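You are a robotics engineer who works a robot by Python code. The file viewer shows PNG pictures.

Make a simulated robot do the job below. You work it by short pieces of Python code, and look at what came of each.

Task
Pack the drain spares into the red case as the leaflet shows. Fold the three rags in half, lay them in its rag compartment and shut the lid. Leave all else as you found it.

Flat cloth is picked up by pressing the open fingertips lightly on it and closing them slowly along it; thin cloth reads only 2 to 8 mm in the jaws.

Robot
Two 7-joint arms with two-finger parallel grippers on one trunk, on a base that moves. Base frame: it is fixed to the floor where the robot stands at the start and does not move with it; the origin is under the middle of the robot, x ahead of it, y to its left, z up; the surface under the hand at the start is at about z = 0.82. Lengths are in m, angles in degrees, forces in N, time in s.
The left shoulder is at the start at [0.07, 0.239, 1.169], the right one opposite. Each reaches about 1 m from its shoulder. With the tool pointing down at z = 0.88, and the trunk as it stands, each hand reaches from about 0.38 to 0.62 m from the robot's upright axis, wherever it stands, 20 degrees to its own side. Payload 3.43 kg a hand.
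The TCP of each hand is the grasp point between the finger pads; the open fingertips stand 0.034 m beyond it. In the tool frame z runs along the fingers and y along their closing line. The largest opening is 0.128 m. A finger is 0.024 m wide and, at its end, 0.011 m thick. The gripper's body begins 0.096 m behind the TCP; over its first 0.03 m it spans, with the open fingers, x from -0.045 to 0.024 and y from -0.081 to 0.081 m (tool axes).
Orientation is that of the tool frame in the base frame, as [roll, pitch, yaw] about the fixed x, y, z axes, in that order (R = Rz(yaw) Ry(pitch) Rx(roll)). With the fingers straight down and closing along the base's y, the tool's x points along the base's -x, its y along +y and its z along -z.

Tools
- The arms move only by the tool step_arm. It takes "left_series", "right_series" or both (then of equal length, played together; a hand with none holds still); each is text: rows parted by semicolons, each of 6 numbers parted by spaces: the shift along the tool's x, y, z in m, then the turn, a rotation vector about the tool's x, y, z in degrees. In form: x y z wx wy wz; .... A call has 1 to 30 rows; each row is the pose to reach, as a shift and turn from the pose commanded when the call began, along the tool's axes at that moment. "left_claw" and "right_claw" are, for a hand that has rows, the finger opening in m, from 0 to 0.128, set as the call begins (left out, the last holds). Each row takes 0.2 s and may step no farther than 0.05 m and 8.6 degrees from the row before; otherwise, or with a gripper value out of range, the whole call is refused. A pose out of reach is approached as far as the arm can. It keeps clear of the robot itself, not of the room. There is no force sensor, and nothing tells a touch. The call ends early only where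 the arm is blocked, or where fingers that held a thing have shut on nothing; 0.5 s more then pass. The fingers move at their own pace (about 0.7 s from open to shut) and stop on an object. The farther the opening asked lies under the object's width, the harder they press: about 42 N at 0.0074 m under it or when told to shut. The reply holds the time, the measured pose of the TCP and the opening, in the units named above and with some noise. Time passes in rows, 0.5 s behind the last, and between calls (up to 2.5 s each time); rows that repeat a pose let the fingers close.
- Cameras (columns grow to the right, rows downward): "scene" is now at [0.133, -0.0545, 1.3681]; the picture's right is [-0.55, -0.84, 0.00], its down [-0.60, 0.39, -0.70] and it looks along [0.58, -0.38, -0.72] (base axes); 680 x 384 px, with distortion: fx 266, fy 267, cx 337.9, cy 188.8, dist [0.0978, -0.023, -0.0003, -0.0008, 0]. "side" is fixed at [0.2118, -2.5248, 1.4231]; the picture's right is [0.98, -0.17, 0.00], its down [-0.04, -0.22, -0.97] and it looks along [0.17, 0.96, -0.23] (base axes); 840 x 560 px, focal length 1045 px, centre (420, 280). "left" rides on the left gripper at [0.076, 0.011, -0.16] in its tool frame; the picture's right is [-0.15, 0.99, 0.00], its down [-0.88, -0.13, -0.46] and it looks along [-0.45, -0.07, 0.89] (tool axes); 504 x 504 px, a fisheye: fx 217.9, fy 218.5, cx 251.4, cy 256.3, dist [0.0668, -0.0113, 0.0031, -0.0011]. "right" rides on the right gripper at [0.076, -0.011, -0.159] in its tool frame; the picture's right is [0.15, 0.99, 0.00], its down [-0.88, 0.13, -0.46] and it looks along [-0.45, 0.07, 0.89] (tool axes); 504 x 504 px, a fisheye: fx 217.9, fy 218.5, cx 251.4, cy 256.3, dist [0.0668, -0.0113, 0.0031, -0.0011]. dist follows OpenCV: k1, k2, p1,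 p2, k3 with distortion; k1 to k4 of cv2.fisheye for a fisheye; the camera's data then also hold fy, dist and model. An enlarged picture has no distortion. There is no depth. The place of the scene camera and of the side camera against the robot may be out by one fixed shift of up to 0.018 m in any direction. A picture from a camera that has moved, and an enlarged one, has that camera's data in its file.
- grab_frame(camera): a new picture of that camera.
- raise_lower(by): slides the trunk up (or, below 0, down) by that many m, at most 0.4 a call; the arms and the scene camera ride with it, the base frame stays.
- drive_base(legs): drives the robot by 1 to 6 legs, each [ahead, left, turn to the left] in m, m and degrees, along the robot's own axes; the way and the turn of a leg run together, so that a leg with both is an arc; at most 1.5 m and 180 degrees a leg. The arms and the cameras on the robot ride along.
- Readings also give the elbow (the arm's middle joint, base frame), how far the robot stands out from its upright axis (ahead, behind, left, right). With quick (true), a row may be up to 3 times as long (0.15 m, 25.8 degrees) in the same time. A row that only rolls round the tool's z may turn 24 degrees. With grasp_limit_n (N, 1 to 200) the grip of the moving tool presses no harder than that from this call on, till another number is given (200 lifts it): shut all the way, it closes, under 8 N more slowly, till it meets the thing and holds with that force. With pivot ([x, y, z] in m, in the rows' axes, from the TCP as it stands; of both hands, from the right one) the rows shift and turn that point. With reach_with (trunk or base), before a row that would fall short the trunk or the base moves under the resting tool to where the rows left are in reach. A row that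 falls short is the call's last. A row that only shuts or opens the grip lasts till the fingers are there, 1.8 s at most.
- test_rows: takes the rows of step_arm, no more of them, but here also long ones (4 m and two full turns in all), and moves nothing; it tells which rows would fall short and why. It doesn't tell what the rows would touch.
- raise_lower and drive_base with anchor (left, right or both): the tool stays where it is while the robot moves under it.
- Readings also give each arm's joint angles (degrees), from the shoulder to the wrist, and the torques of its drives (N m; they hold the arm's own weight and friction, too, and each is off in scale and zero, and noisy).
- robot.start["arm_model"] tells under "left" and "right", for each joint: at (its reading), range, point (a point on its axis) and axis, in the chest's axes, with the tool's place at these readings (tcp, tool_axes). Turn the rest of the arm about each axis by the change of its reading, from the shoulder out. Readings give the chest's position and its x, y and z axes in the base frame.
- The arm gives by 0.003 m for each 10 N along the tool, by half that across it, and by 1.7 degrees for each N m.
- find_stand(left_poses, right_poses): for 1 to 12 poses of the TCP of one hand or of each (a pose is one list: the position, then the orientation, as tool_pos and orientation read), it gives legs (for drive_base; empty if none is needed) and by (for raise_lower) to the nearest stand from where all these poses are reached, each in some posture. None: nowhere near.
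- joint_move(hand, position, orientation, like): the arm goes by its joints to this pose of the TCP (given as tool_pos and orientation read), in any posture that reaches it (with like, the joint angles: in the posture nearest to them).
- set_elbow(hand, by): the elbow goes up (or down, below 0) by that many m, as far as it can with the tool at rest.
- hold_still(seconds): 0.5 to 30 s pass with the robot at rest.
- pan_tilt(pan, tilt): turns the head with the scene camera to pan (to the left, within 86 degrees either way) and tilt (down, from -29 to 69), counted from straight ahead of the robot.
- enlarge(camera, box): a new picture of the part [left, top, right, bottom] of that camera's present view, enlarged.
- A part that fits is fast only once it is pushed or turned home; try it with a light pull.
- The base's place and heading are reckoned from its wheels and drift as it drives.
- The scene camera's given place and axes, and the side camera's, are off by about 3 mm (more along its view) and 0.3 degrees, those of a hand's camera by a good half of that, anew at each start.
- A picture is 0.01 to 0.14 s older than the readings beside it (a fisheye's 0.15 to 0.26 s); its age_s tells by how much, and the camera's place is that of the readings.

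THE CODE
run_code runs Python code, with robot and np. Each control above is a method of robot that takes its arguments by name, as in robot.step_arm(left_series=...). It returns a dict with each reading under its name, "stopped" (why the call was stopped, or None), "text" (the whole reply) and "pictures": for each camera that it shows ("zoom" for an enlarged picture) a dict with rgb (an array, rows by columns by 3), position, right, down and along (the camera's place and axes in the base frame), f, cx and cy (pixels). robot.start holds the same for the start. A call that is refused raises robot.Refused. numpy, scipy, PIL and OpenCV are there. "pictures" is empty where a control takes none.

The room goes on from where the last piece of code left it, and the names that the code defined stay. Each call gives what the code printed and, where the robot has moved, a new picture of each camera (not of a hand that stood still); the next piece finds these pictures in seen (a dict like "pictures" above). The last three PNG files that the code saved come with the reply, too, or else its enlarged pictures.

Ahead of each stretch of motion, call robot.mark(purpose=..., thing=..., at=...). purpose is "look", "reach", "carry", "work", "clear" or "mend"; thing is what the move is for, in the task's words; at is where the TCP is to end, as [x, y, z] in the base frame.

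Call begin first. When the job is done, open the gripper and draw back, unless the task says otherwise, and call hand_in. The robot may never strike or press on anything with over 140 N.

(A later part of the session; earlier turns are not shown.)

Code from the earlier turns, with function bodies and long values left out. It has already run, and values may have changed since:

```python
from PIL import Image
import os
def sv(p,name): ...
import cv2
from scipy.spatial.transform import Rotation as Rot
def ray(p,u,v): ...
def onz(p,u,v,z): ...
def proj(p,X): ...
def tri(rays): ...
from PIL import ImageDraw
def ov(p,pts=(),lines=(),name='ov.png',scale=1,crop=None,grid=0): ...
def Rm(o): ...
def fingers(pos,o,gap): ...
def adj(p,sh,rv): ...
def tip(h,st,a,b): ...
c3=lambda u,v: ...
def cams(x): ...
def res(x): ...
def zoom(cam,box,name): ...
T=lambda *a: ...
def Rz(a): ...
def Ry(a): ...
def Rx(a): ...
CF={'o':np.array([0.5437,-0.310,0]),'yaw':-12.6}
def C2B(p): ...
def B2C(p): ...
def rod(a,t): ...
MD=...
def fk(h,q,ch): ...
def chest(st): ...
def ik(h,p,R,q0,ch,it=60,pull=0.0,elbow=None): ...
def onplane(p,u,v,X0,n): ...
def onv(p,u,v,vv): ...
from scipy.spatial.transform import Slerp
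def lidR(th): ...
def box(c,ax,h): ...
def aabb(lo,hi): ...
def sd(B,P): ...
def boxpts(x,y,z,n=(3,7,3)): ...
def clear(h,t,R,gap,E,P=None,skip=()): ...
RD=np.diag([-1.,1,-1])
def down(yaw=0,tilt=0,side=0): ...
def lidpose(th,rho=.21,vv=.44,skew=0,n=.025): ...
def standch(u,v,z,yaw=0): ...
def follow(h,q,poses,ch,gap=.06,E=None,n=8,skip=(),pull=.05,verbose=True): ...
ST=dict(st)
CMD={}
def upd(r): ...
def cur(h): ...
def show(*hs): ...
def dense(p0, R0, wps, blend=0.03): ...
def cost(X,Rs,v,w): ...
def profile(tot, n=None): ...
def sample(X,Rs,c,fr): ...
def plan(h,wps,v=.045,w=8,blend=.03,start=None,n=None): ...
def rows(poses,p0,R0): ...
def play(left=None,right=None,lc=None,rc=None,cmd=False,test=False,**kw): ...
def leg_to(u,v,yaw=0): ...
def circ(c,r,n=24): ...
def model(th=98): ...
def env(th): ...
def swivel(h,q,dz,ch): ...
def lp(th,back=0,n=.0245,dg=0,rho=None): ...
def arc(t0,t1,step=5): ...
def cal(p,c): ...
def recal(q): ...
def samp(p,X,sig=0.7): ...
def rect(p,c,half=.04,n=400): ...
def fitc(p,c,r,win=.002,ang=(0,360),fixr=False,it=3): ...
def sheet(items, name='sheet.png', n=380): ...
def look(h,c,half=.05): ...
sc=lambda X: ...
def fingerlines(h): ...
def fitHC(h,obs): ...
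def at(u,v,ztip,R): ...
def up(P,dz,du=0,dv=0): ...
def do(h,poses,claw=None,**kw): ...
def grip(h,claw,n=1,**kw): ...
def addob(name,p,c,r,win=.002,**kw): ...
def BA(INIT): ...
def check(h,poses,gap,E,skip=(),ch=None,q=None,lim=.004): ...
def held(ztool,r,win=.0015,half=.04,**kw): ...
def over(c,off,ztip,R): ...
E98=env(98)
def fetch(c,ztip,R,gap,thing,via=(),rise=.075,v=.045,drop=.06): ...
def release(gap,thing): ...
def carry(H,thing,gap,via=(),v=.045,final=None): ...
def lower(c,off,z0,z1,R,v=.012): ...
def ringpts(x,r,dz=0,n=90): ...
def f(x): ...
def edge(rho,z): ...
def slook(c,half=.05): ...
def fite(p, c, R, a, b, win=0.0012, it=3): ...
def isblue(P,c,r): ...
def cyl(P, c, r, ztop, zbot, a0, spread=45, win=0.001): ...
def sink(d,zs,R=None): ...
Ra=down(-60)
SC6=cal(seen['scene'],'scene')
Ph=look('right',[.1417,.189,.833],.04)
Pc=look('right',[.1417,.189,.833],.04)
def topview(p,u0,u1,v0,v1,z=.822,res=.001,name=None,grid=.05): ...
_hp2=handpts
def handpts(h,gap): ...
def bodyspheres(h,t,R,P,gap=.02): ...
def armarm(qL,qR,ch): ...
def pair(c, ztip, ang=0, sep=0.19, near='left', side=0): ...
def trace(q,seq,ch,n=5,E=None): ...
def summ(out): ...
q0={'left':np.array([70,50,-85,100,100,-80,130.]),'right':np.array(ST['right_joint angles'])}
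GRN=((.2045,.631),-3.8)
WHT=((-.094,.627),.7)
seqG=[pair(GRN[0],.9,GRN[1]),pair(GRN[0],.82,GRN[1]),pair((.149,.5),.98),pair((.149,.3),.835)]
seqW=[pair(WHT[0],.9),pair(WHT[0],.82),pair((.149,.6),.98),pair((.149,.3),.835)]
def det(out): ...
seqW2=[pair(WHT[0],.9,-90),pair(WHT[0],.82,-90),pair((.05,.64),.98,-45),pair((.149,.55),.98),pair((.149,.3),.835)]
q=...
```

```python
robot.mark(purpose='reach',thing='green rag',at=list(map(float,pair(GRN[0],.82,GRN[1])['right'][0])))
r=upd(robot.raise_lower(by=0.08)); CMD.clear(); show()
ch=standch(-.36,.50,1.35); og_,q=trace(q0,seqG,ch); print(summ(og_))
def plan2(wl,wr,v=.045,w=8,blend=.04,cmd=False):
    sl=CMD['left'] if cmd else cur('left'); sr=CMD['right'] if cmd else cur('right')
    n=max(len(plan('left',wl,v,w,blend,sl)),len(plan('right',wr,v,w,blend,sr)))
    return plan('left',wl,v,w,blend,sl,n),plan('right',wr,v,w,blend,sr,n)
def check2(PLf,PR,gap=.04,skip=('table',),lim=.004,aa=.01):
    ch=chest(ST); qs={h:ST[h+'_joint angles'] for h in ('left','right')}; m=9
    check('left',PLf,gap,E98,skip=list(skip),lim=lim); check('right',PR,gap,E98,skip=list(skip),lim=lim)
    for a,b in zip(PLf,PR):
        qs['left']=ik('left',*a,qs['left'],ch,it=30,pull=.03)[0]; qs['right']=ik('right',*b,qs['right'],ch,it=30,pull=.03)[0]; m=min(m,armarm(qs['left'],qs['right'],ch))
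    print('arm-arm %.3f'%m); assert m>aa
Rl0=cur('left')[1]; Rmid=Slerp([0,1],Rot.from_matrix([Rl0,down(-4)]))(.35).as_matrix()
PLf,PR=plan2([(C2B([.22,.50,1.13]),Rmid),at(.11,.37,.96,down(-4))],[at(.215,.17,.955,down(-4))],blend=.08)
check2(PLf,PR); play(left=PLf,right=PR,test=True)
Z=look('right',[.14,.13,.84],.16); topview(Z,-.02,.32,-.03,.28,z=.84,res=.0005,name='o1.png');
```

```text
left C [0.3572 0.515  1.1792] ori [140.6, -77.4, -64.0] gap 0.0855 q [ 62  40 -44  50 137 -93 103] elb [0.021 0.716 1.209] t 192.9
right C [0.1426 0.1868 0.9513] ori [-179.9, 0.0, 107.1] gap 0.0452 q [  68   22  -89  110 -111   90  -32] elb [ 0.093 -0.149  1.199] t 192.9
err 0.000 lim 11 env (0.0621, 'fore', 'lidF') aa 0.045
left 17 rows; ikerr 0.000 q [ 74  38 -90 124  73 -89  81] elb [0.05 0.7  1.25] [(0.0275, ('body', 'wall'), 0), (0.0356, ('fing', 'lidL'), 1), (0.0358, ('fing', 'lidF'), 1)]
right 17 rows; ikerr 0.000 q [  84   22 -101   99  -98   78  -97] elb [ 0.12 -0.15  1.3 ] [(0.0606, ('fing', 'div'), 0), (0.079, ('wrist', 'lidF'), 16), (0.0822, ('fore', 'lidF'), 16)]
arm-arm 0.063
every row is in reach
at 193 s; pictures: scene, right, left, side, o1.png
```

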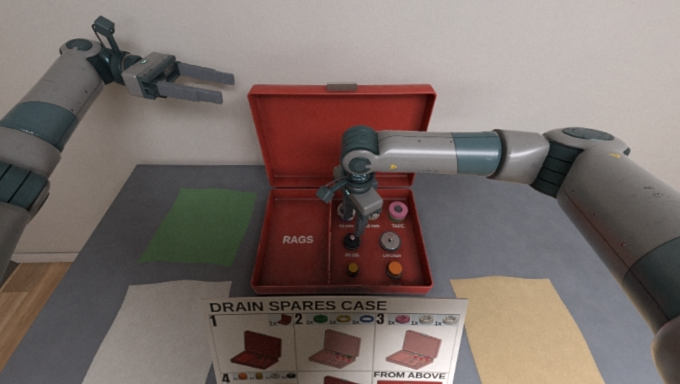

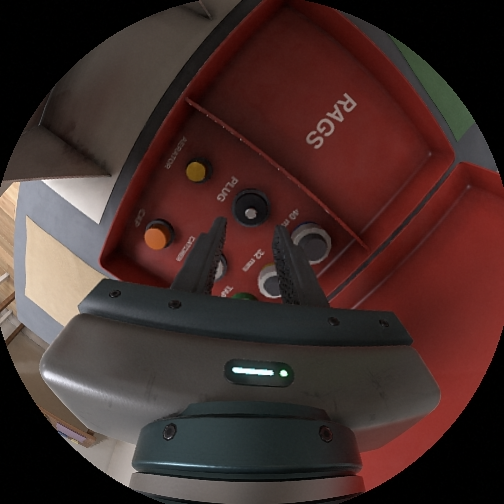

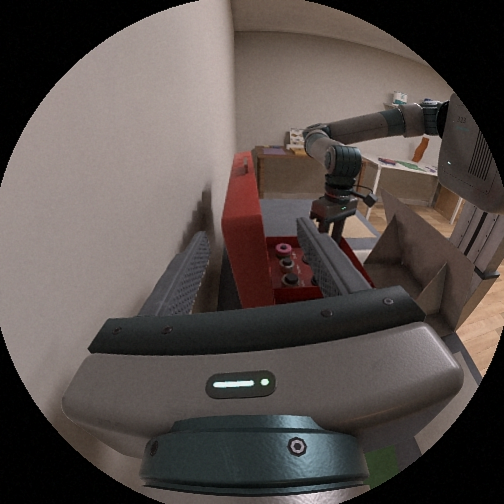

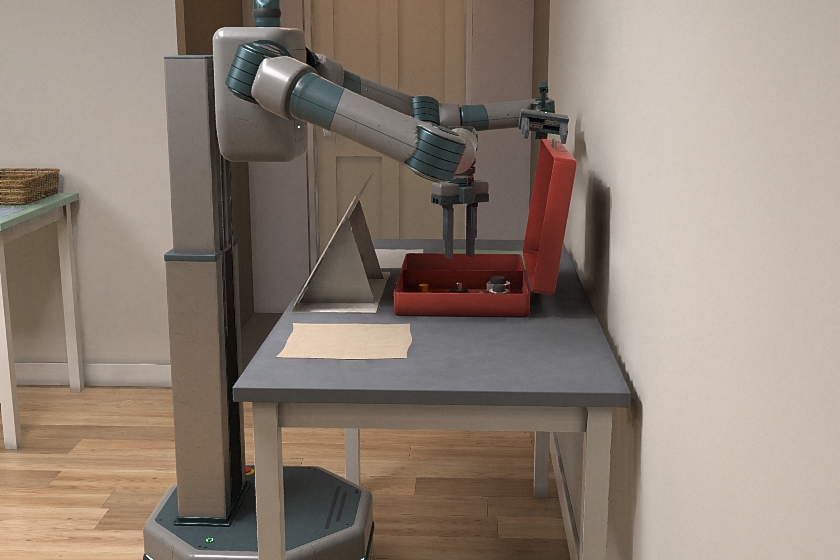

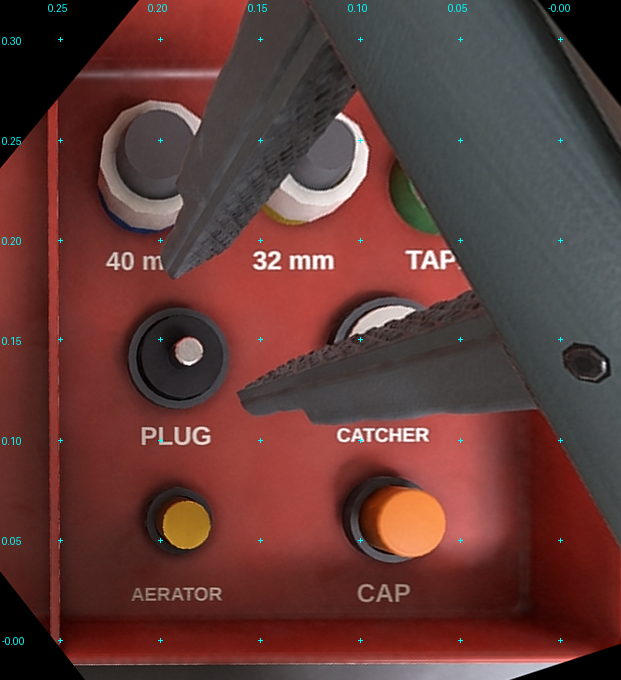

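```python
ZG=zoom('scene',[125,175,275,280],'tmp.png'); ZW=zoom('scene',[50,270,250,384],'tmp.png'); ZT=zoom('scene',[440,265,640,384],'tmp.png')
topview(ZG,.04,.37,.46,.80,res=.0006,name='o1.png')
def mask(p,kind):
    h=cv2.cvtColor(p['rgb'],cv2.COLOR_RGB2HSV).astype(int)
    if kind=='green': return (h[...,0]>35)&(h[...,0]<80)&(h[...,1]>45)
    if kind=='tan': return (h[...,0]>10)&(h[...,0]<28)&(h[...,1]>55)
def outline(p,kind,z=.822):
    m=cv2.morphologyEx(mask(p,kind).astype(np.uint8),cv2.MORPH_OPEN,np.ones((3,3)))
    c=max(cv2.findContours(m,cv2.RETR_EXTERNAL,cv2.CHAIN_APPROX_NONE)[0],key=cv2.contourArea)[:,0]
    return np.array([B2C(onz(p,*w,z))[:2] for w in c[::2].astype(float)])
def corners(O): return {k:O[(O@np.array(d)).argmax()] for k,d in dict(farL=(1,1),farR=(1,-1),nearL=(-1,1),nearR=(-1,-1)).items()}
OG=outline(ZG,'green'); print(corners(OG))
for u in (.11,.2,.3): s_=OG[abs(OG[:,0]-u)<.004]; print(u,s_[:,1].min(),s_[:,1].max(),(s_[:,1].min()+s_[:,1].max())/2)
r=play(left=PLf,right=PR,lc=.045); show()
lg=leg_to(-.36,.50); print(lg)
r=upd(robot.drive_base(legs=[lg])); CMD.clear(); show(); print(ST['robot x, y, heading'])
os.remove('tmp.png')
```

```text
{'farL': array([0.3359, 0.7438]), 'farR': array([0.3185, 0.4967]), 'nearL': array([0.0849, 0.7612]), 'nearR': array([0.0705, 0.514 ])}
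0.11 0.5112075403284149 0.7582442034712831 0.634725871899849
0.2 0.49751043612362167 0.7521278125956459 0.6248191243596337
0.3 0.4968172589014385 0.7424136241576663 0.6196154415295524
left C [0.1094 0.3695 0.9939] ori [179.9, -0.1, 163.3] gap 0.0455 q [  62   38  -75  124   70 -100   78] elb [0.027 0.695 1.188] t 197.7
right C [0.2146 0.1702 0.9897] ori [-179.9, -0.3, 163.8] gap 0.0452 q [  77   22  -91  100 -103   86  -98] elb [ 0.11  -0.152  1.258] t 197.7
[-0.0011163337223368572, 0.2833653600860635, -0.1999999999999993]
left C [0.1085 0.6541 0.9944] ori [-180.0, -0.1, 163.2] gap 0.0455 q [  62   38  -75  124   70 -100   78] elb [0.027 0.978 1.188] t 200.2
right C [0.2118 0.4544 0.9896] ori [-179.8, -0.3, 163.6] gap 0.0452 q [  77   22  -91  100 -103   86  -98] elb [0.107 0.132 1.258] t 200.2
[0.2969, 0.2569, -12.5]
at 200 s; pictures: scene, right, left, side, o1.png
```

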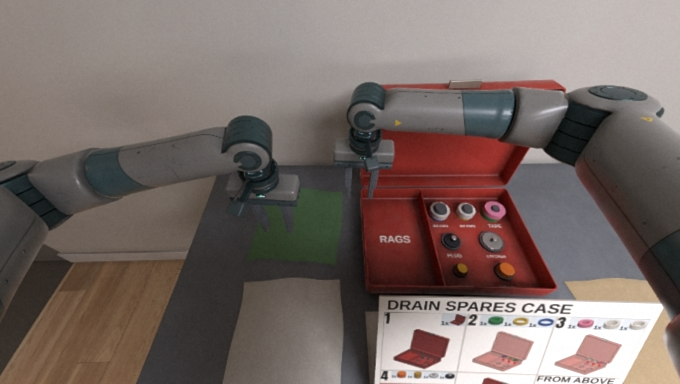

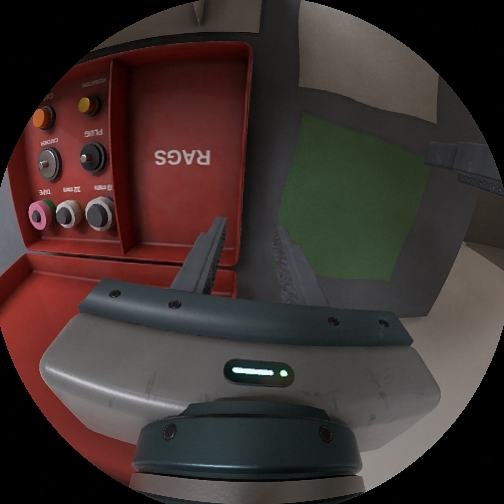

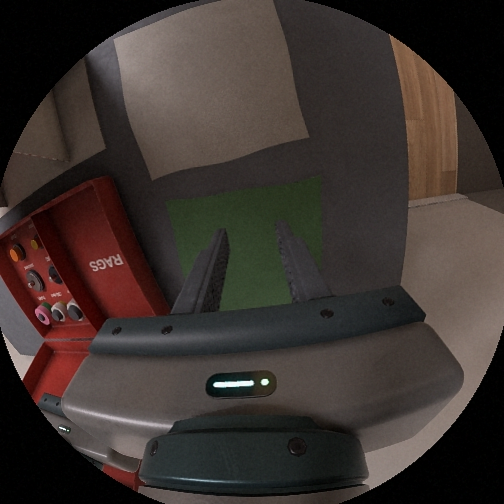

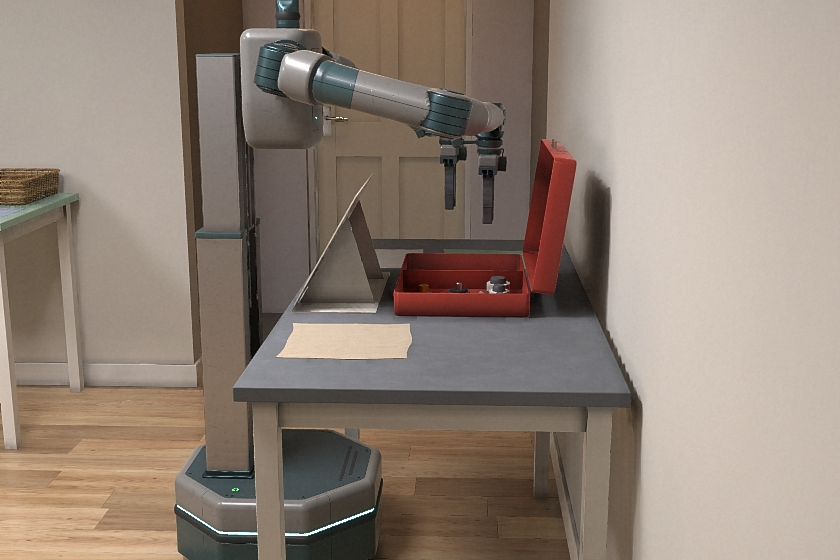

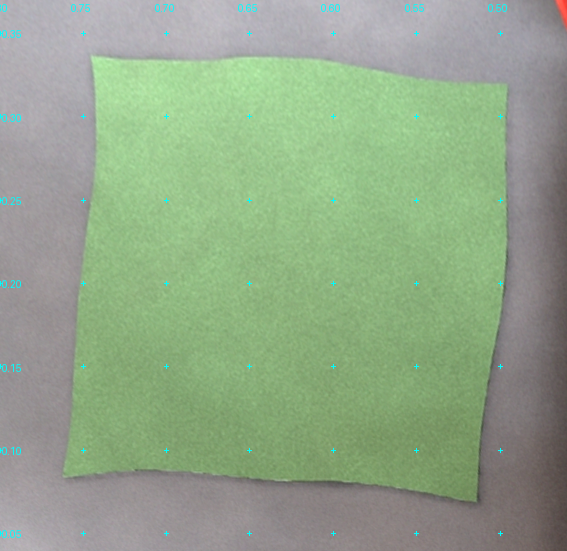

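```python
ZR=zoom('right',[20,30,270,280],'tmp.png'); ov(ZR,lines=model()+[circ([.1417,.1889,.8325],.0258),circ([.1422,.0792,.8325],.0308),circ([.0579,.1886,.8325],.0169)],name='o1.png',scale=1.6)
Z2=zoom('right',[265,80,465,290],'tmp.png'); I1=topview(Z2,.04,.37,.46,.80,res=.0007)
Z3=zoom('left',[150,160,340,320],'tmp.png'); I2=topview(Z3,.04,.37,.46,.80,res=.0007)
def hcat(Is,name):
    W=Image.new('RGB',(sum(i.width for i in Is),max(i.height for i in Is))); x=0
    for i in Is: W.paste(i,(x,0)); x+=i.width
    W.save(name)
hcat([I1,I2],'o2.png')
Z4=zoom('left',[100,0,330,200],'tmp.png'); topview(Z4,-.25,.08,.46,.80,res=.0007,name='o3.png'); os.remove('tmp.png')
```

```text
at 200 s; pictures: o1.png, o2.png, o3.png
```

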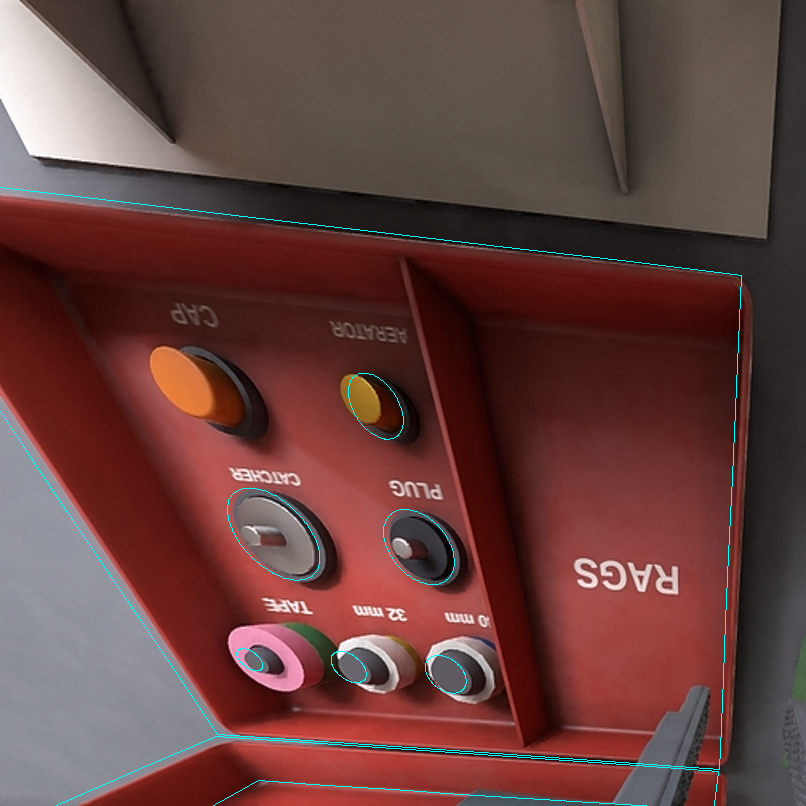

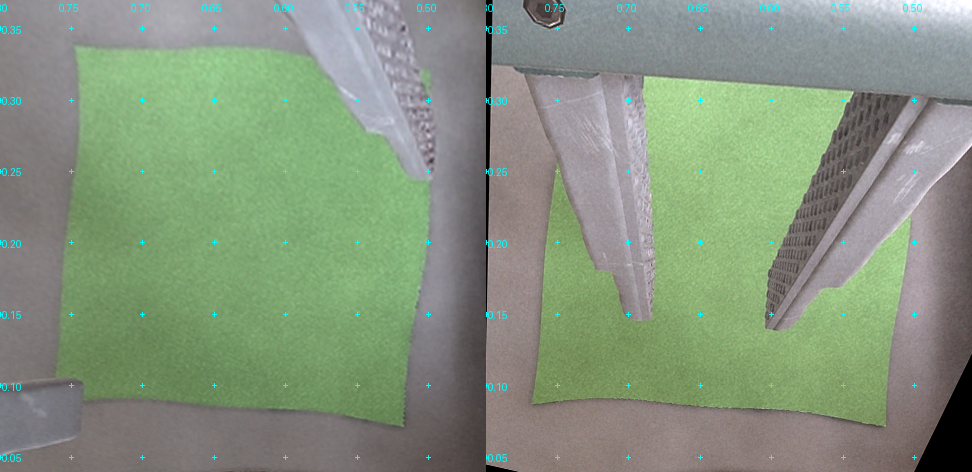

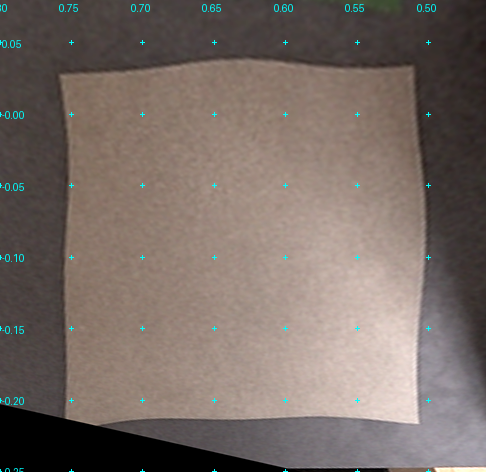

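```python
CF['o']=C2B([.0015,.003,0])
cG=(.2025,.6282); aG=-4.4
PP=pair(cG,.826,aG)
robot.mark(purpose='reach',thing='green rag',at=list(map(float,PP['right'][0])))
PLf,PR=plan2([up(PP['left'],.07),PP['left']],[at(.27,.57,.93,down(aG)),up(PP['right'],.045),PP['right']],blend=.04)
check2(PLf,PR,.045); play(left=PLf,right=PR,test=True)
r=play(left=PLf,right=PR); show()
PP=pair(cG,.8198,aG); PQ=pair(cG,.822,aG)
r=play(left=[PQ['left'],PP['left']],right=[PQ['right'],PP['right']]); show()
for h in PP: print(h,B2C(cur(h)[0])-B2C(PP[h][0]))
zoom('left',[170,150,340,320],'z1.png'); zoom('right',[170,150,340,320],'z2.png');
```

```text
left 8 rows; ikerr 0.000 q [ 60  34 -93 113  59 -82  76] elb [0.03 0.96 1.16] [(0.1413, ('body', 'wL'), 7), (0.1612, ('fing', 'wL'), 6), (0.1617, ('body', 'wF'), 7)]
right 8 rows; ikerr 0.000 q [  70  -10  -98   44 -101   73 -118] elb [0.1  0.37 1.2 ] [(0.0566, ('body', 'lidL'), 2), (0.0721, ('fing', 'lidL'), 1), (0.0731, ('fore', 'lidF'), 2)]
arm-arm 0.038
every row is in reach
left C [0.1077 0.635  0.8597] ori [-180.0, -0.1, 163.2] gap 0.0455 q [ 51  34 -82 113  55 -89  72] elb [-0.002  0.954  1.121] t 202.3
right C [0.2972 0.6208 0.8599] ori [-179.9, 0.0, 163.1] gap 0.0452 q [  69  -10  -94   45 -105   75 -118] elb [0.094 0.364 1.195] t 202.3
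left C [0.1083 0.6355 0.8556] ori [-180.0, 0.4, 162.6] gap 0.0455 q [ 51  34 -82 113  54 -89  72] elb [-0.003  0.955  1.119] t 203.1
right C [0.2976 0.6209 0.8553] ori [-179.9, 0.0, 163.1] gap 0.0452 q [  68  -10  -94   44 -105   74 -119] elb [0.092 0.367 1.192] t 203.1
left [0.0005 0.     0.0018]
right [ 0.0004 -0.      0.0015]
at 203 s; pictures: scene, right, left, side, z1.png, z2.png
```

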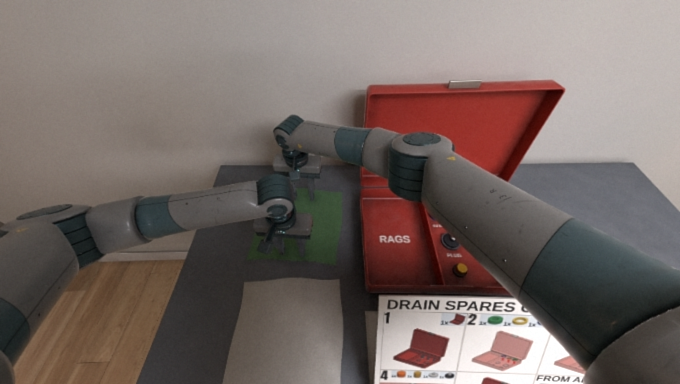

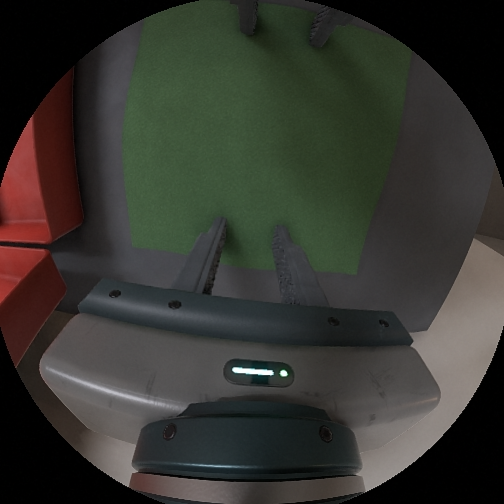

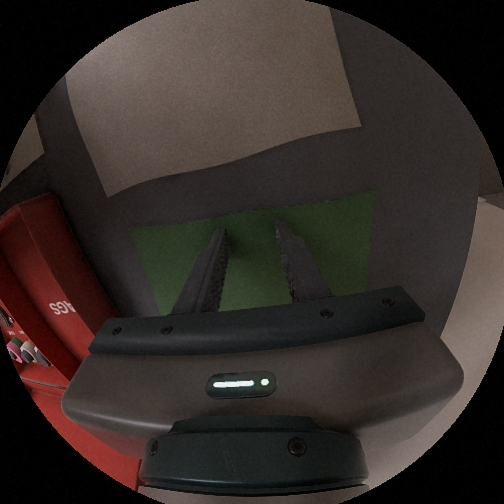

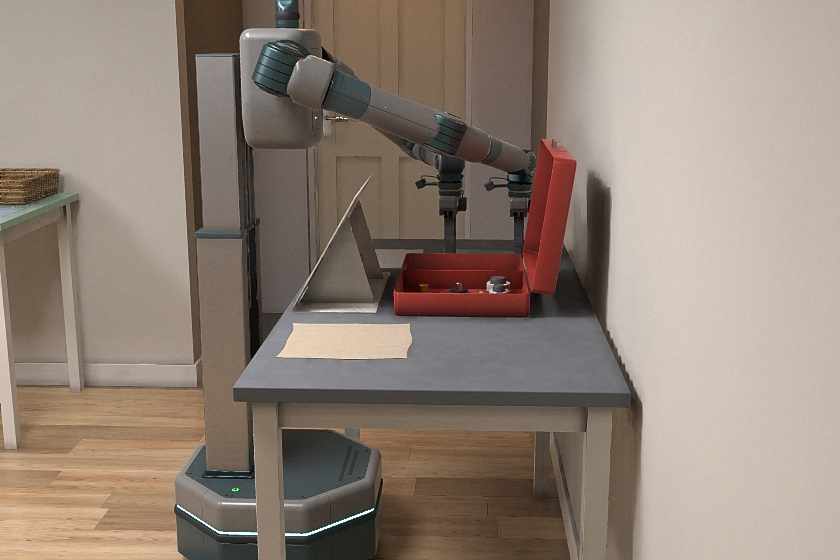

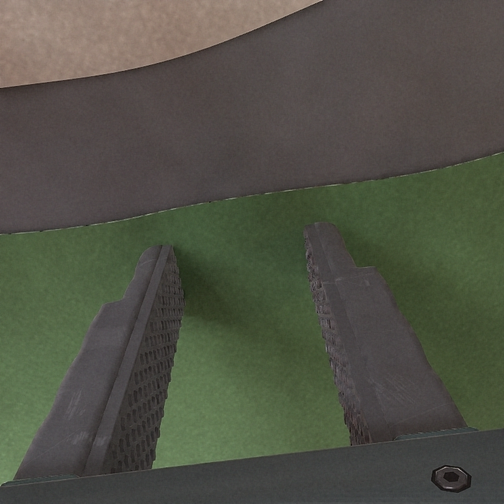

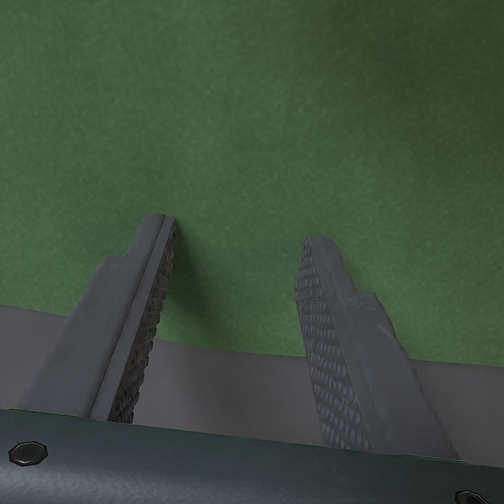

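```python
robot.mark(purpose='work',thing='green rag (pinch its middle line)',at=list(map(float,PP['right'][0])))
r=play(left=[CMD['left']],right=[CMD['right']],lc=0.0,rc=0.0,cmd=True,grasp_limit_n=7); show()
zoom('left',[150,130,360,340],'z1.png'); zoom('right',[110,0,420,310],'z2.png'); zoom('scene',[225,170,365,280],'z3.png');
```

```text
left C [0.108  0.6354 0.8555] ori [-179.8, 0.2, 162.7] gap 0.0027 q [ 52  35 -83 113  55 -88  72] elb [-0.001  0.955  1.122] t 206.7
right C [0.2978 0.621  0.8553] ori [179.9, -0.1, 163.1] gap 0.0022 q [  68  -10  -94   44 -105   74 -119] elb [0.092 0.366 1.192] t 206.7
at 207 s; pictures: scene, right, left, side, z1.png, z2.png, z3.png
```

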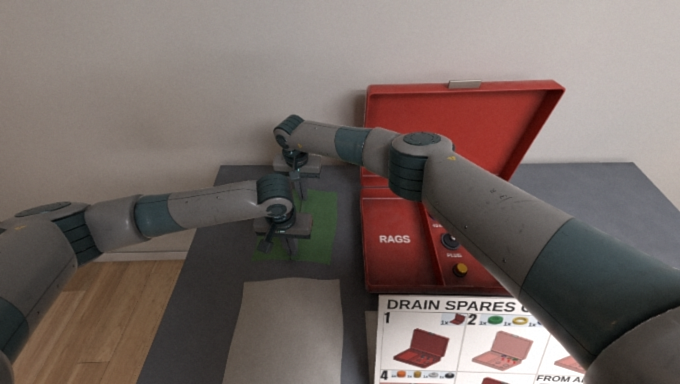

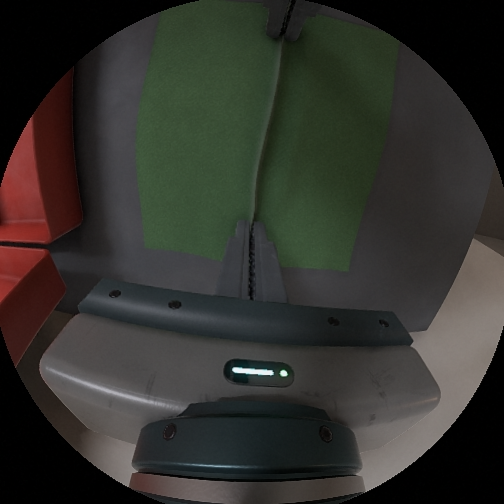

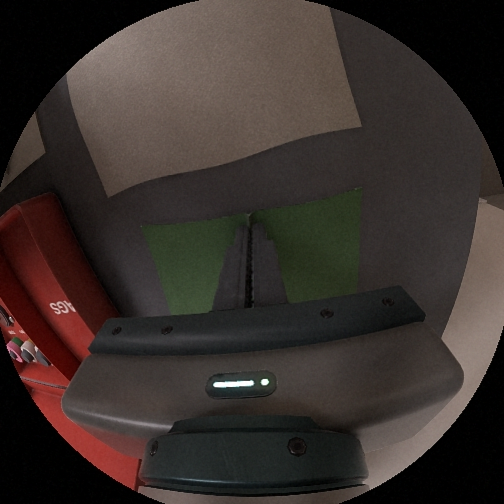

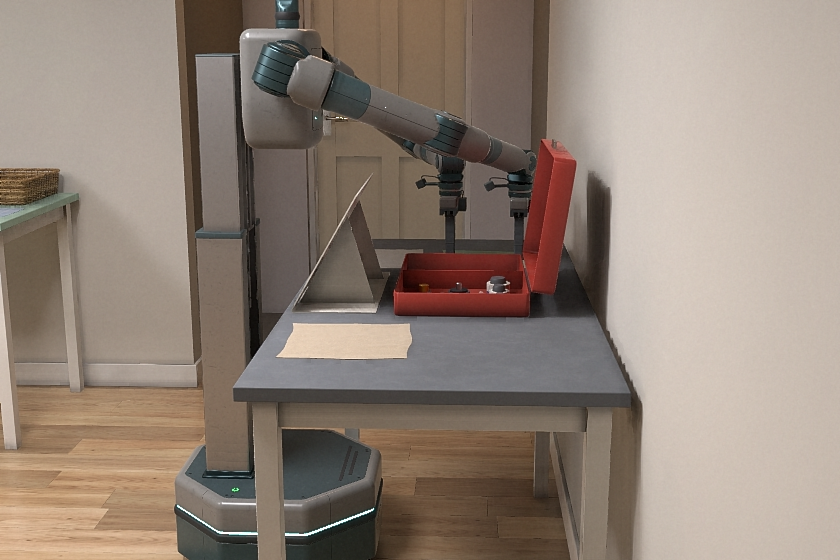

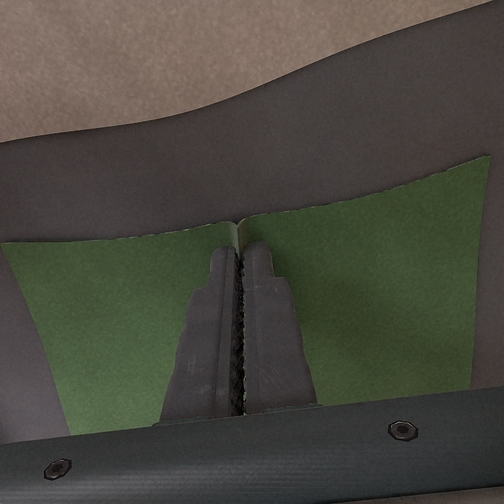

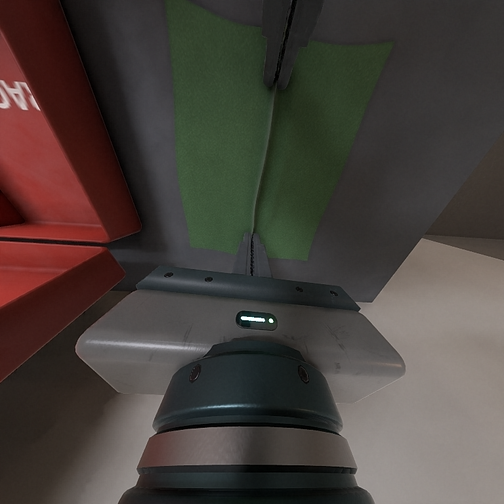

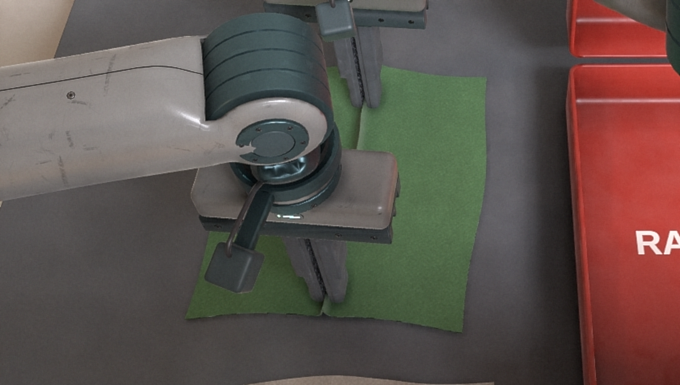

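```python
Z=zoom('right',[110,0,420,310],'tmp.png'); I1=topview(Z,.04,.37,.46,.80,res=.0007)
O=outline(Z,'green'); print(corners(O))
for u in (.11,.2,.29): s_=O[abs(O[:,0]-u)<.004]; m=cG[1]+(u-cG[0])*np.tan(np.radians(aG)); print(u,m-s_[:,1].min(),s_[:,1].max()-m)
I1.save('o1.png')
robot.mark(purpose='work',thing='green rag (lift its middle line so that it folds in half)',at=list(map(float,pair((.17,.58),.955,0)['right'][0])))
A=pair(cG,.90,aG); Bq=pair((.17,.585),.955,-1)
PLf,PR=plan2([A['left'],Bq['left']],[A['right'],Bq['right']],v=.025,blend=.04,cmd=True)
check2(PLf,PR,.004)
r=play(left=PLf,right=PR,lc=0.0,rc=0.0,cmd=True,grasp_limit_n=20); show()
zoom('side',[400,170,560,290],'z2.png'); zoom('scene',[230,150,400,290],'z3.png'); os.remove('tmp.png')
```

```text
{'farL': array([0.3283, 0.731 ]), 'farR': array([0.3181, 0.5141]), 'nearL': array([0.0846, 0.745 ]), 'nearR': array([0.0784, 0.5307])}
0.11 0.10753121826443124 0.10771856720461659
0.2 0.1144641329698941 0.1103375015602005
0.29 0.10748206008496652 0.10780563032134105
left 8 rows; ikerr 0.000 q [ 72  29 -91 125  72 -91  95] elb [0.08 0.92 1.23] [(0.1424, ('body', 'leaf'), 7), (0.1461, ('body', 'wL'), 0), (0.1599, ('fing', 'wL'), 7)]
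right 8 rows; ikerr 0.000 q [  82    2  -97   73  -96   81 -107] elb [0.13 0.28 1.28] [(0.0767, ('body', 'lidL'), 7), (0.0848, ('fore', 'lidF'), 3), (0.0848, ('fore', 'lidL'), 3)]
arm-arm 0.045
left C [0.075  0.5865 0.9892] ori [-179.9, -0.1, 166.1] gap 0.0024 q [  63   29  -80  126   69 -100   91] elb [0.056 0.921 1.179] t 209.3
right C [0.2649 0.5827 0.9891] ori [179.9, -0.1, 166.2] gap 0.0022 q [  78    3  -90   74 -102   86 -107] elb [0.127 0.272 1.258] t 209.3
at 210 s; pictures: scene, right, left, side, o1.png, z2.png, z3.png
```

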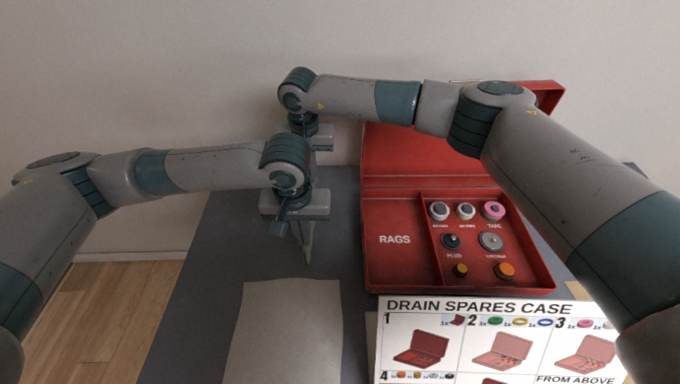

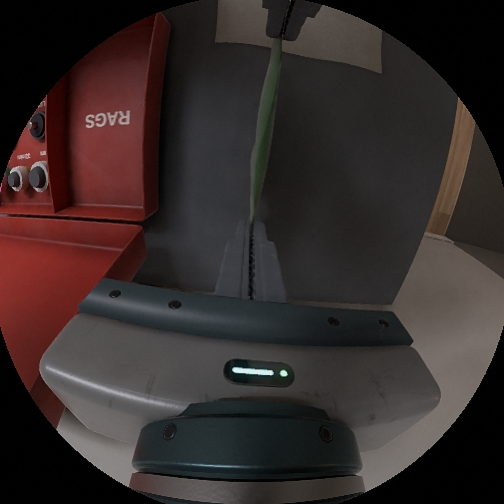

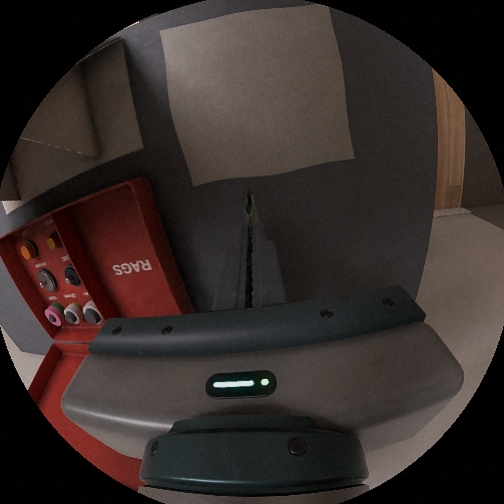

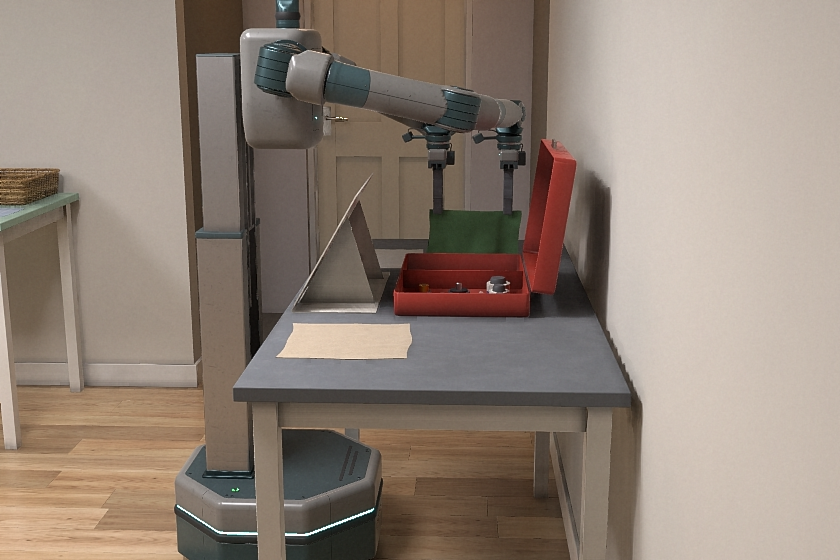

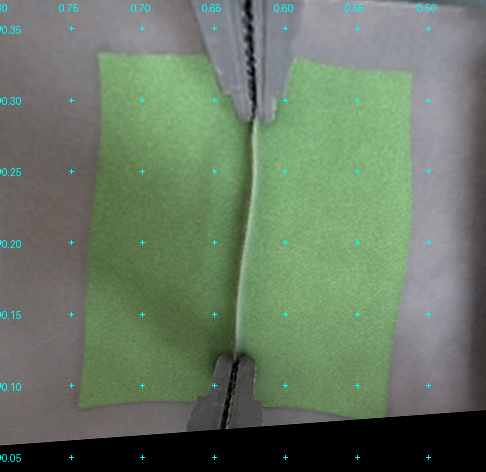

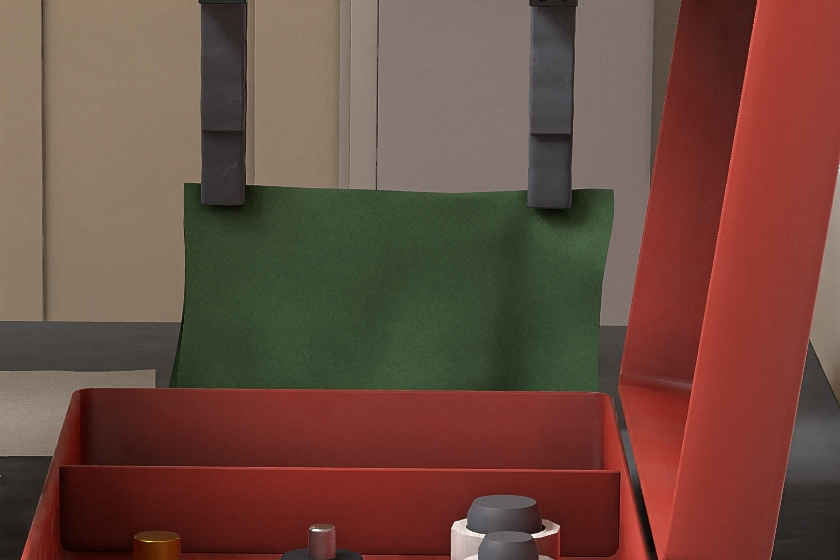

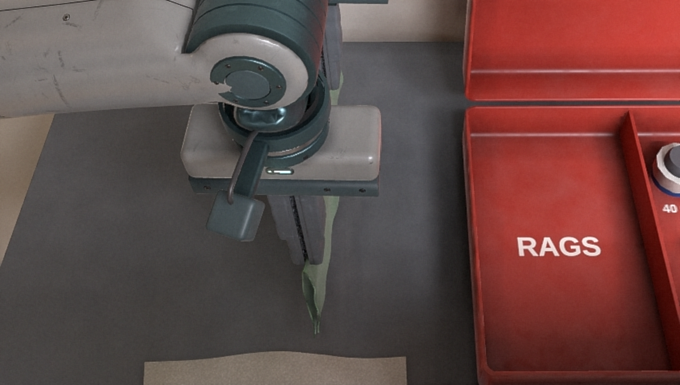

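```python
UC=.1465
def laypath(pts,near='left',uc=UC):
    W=[pair((uc,v),z,0,near=near) for v,z in pts]; return [w['left'] for w in W],[w['right'] for w in W]
robot.mark(purpose='carry',thing='green rag, into the rag compartment',at=list(map(float,pair((UC,.294),.831)['right'][0])))
wl,wr=laypath([(.51,1.0),(.422,1.0),(.408,.945),(.385,.915),(.33,.86),(.294,.8315)])
PLf,PR=plan2(wl,wr,v=.022,blend=.02,cmd=True)
check2(PLf,PR,.004); play(left=PLf,right=PR,cmd=True,test=True)
r=play(left=PLf,right=PR,cmd=True); show()
Z=zoom('right',[150,0,440,300],'z1.png'); zoom('left',[150,130,400,340],'z2.png'); zoom('scene',[350,180,470,300],'z3.png');
```

```text
left 20 rows; ikerr 0.000 q [  64  -11 -102   84   65  -82  100] elb [0.08 0.63 1.16] [(0.022, ('fing', 'div'), 19), (0.033, ('cam', 'leaf'), 14), (0.0355, ('fing', 'wF'), 15)]
right 20 rows; ikerr 0.000 q [  72   35 -102   90 -106   69 -120] elb [0.06 0.04 1.23] [(0.022, ('fing', 'div'), 19), (0.0389, ('body', 'lidL'), 11), (0.0415, ('fing', 'wB'), 15)]
arm-arm 0.045
every row is in reach
left C [0.0504 0.2936 0.8656] ori [-180.0, 0.0, 167.0] gap 0.0024 q [ 61 -10 -98  85  61 -86  98] elb [0.066 0.63  1.143] t 214.9
right C [0.2414 0.2936 0.8653] ori [179.7, 0.1, 167.3] gap 0.0022 q [  68   36  -94   91 -109   74 -121] elb [0.046 0.035 1.208] t 214.9
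at 215 s; pictures: scene, right, left, side, z1.png, z2.png, z3.png
```

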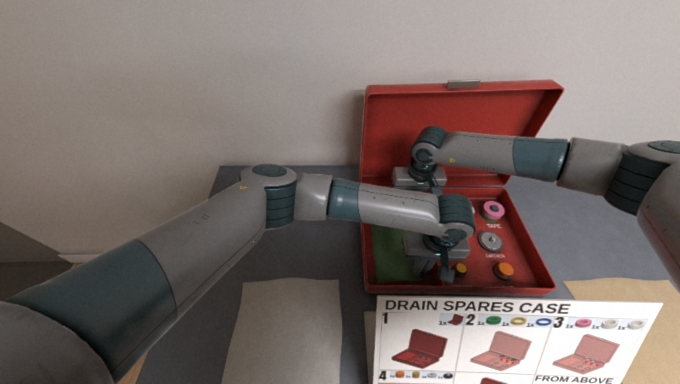

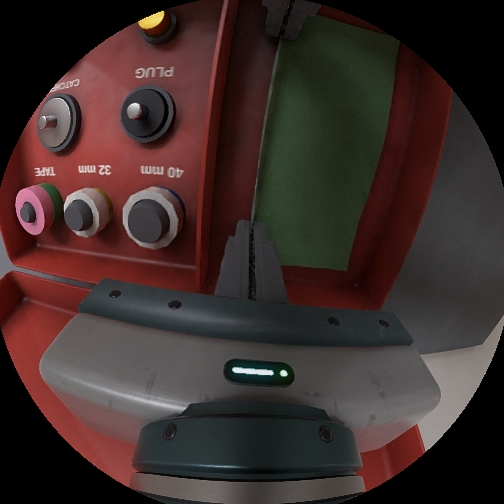

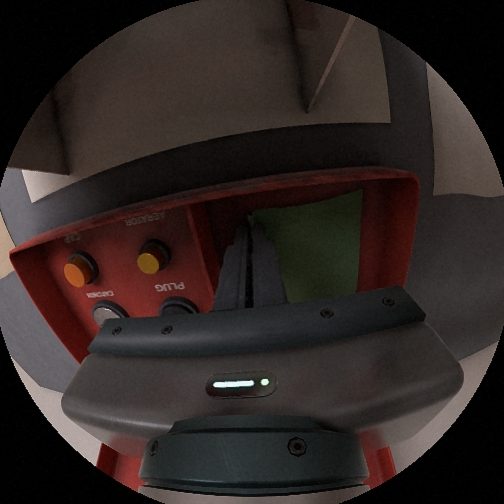

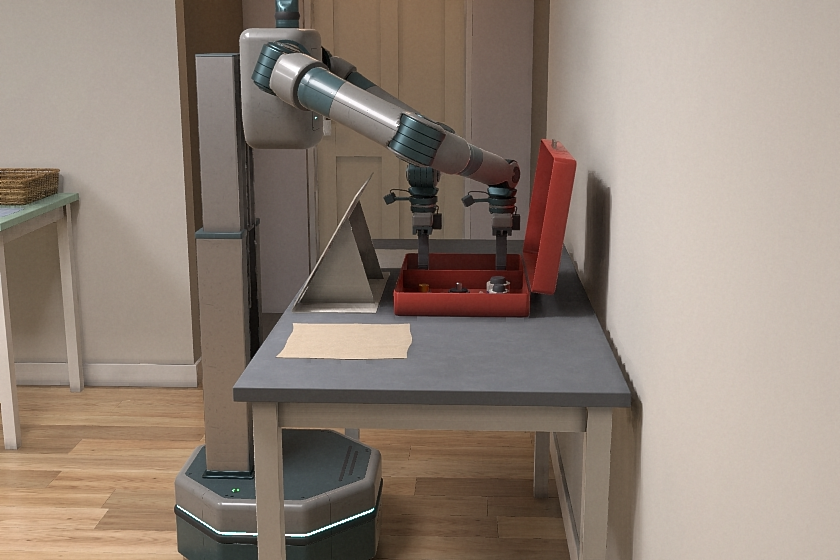

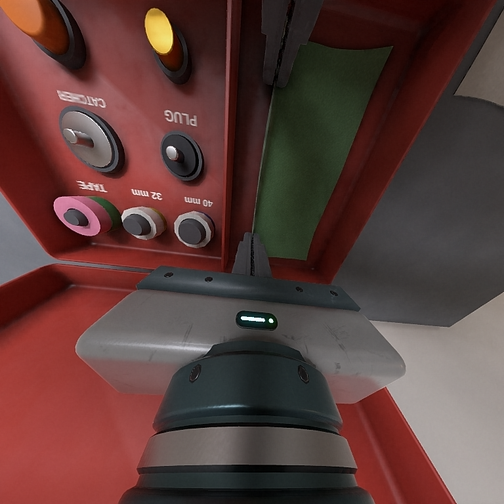

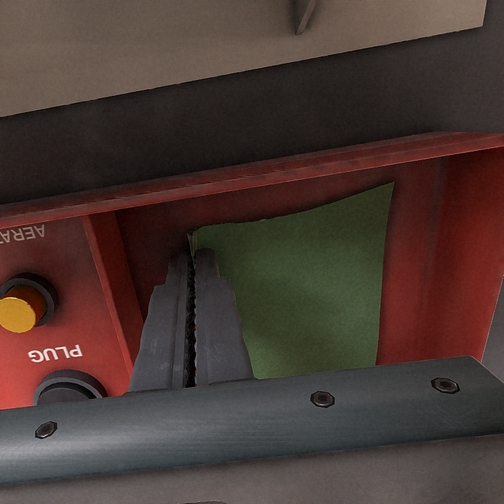

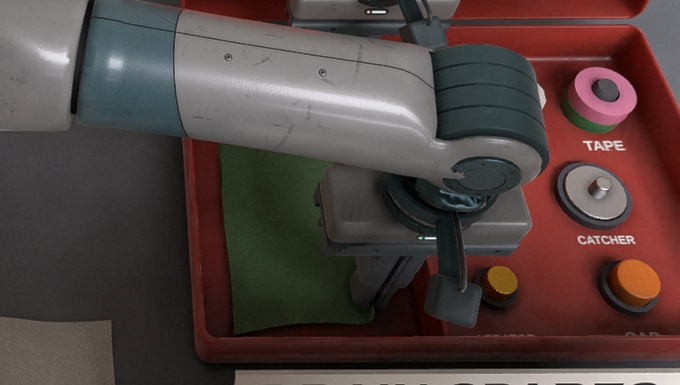

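```python
robot.mark(purpose='clear',thing='green rag',at=list(map(float,pair((UC,.294),.90)['right'][0])))
r=play(left=[CMD['left']],right=[CMD['right']],lc=.028,rc=.028,cmd=True); show()
wl,wr=laypath([(.291,.915),(.40,.945),(.52,.955)])
PLf,PR=plan2(wl,wr,v=.04,blend=.03,cmd=True); check2(PLf,PR,.03)
r=play(left=PLf,right=PR,cmd=True); show()
Z=zoom('scene',[345,180,465,300],'z1.png'); topview(Z,-.02,.32,.22,.47,z=.828,res=.0005,name='o1.png')
zoom('right',[40,50,240,250],'z2.png')
qn={h:np.array(ST[h+'_joint angles']) for h in ('left','right')}
WH=((-.0925,.626),0)
for ur,vr in ((-.46,.60),(-.50,.60),(-.50,.66),(-.54,.62)):
    ch=standch(ur,vr,1.35); ow,_=trace(qn,[pair(WH[0],.9),pair(WH[0],.82),pair(WH[0],.96)],ch); print(ur,vr,summ(ow)); det(ow[1:])
```

```text
left C [0.0504 0.2939 0.8655] ori [179.9, 0.0, 167.0] gap 0.0284 q [ 61 -10 -98  85  61 -86  98] elb [0.066 0.63  1.143] t 215.5
right C [0.2417 0.2939 0.8651] ori [179.7, 0.0, 167.3] gap 0.0281 q [  68   36  -94   91 -109   74 -121] elb [0.046 0.035 1.208] t 215.5
left 10 rows; ikerr 0.000 q [  79   19 -100  124   74  -85  106] elb [0.11 0.85 1.26] [(0.0132, ('fing', 'div'), 0), (0.0329, ('cam', 'leaf'), 1), (0.0355, ('fing', 'wF'), 0)]
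right 10 rows; ikerr 0.000 q [  82   12  -98   86  -97   80 -104] elb [0.13 0.21 1.29] [(0.0132, ('fing', 'div'), 0), (0.0407, ('body', 'lidL'), 5), (0.0415, ('fing', 'wB'), 0)]
arm-arm 0.045
left C [0.0509 0.5197 0.9887] ori [-180.0, 0.0, 167.1] gap 0.0284 q [ 70  20 -90 124  71 -95 103] elb [0.095 0.854 1.209] t 218.8
right C [0.2413 0.5192 0.9889] ori [179.7, 0.0, 167.3] gap 0.0281 q [  77   12  -90   88 -103   86 -104] elb [0.121 0.201 1.254] t 218.8
-0.46 0.6 err 0.000 lim 1 env (0.0516, 'fore', 'leaf') aa 0.045
    0.000 [  56   17 -109  130   47  -91  118] [-0.05  0.93  1.11] (0.1463, 'fore', 'leaf') | 0.000 [  69   12 -107  101 -115   75  -84] [0.01 0.3  1.19] (0.0516, 'fore', 'leaf') aa 0.045
    0.000 [  72   12 -101  143   67  -95  131] [0.01 0.9  1.21] (0.1975, 'fore', 'leaf') | 0.000 [  82   13 -101  112 -102   81  -80] [0.03 0.29 1.29] (0.1477, 'fore', 'leaf') aa 0.045
-0.5 0.6 err 0.000 lim 6 env (0.0388, 'fore', 'leaf') aa 0.045
    0.000 [  58   18 -107  126   50  -88  113] [-0.08  0.94  1.12] (0.1463, 'fore', 'leaf') | 0.000 [  70   11 -105   95 -112   73  -91] [-0.03  0.31  1.2 ] (0.0388, 'fore', 'leaf') aa 0.045
    0.000 [  74   16 -100  138   69  -92  124] [-0.03  0.92  1.23] (0.1975, 'fore', 'leaf') | 0.000 [  83   13 -100  105 -100   80  -87] [-0.01  0.29  1.29] (0.1402, 'fore', 'leaf') aa 0.045
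-0.5 0.66 err 0.000 lim 13 env (0.0351, 'fore', 'leaf') aa 0.045
    0.000 [  59   10 -107  120   53  -87  115] [-0.07  0.94  1.12] (0.1463, 'fore', 'leaf') | 0.000 [  69   19 -105  100 -114   73  -93] [-0.04  0.31  1.2 ] (0.0351, 'fore', 'leaf') aa 0.045
    0.000 [  74    7 -100  131   71  -92  125] [-0.02  0.92  1.23] (0.1975, 'fore', 'leaf') | 0.000 [  82   21 -100  111 -101   81  -89] [-0.02  0.29  1.29] (0.1372, 'fore', 'leaf') aa 0.045
-0.54 0.62 err 0.000 lim 13 env (0.0281, 'fore', 'leaf') aa 0.045
    0.000 [  61   17 -105  119   54  -85  108] [-0.11  0.95  1.14] (0.1463, 'fore', 'leaf') | 0.000 [  70   13 -104   89 -110   72  -98] [-0.07  0.32  1.2 ] (0.0281, 'fore', 'leaf') aa 0.045
    0.000 [ 76  15 -99 131  71 -90 117] [-0.06  0.94  1.24] (0.1975, 'fore', 'leaf') | 0.000 [  83   15 -100  100  -99   80  -94] [-0.05  0.3   1.29] (0.1338, 'fore', 'leaf') aa 0.045
at 219 s; pictures: scene, right, left, side, z1.png, o1.png, z2.png
```

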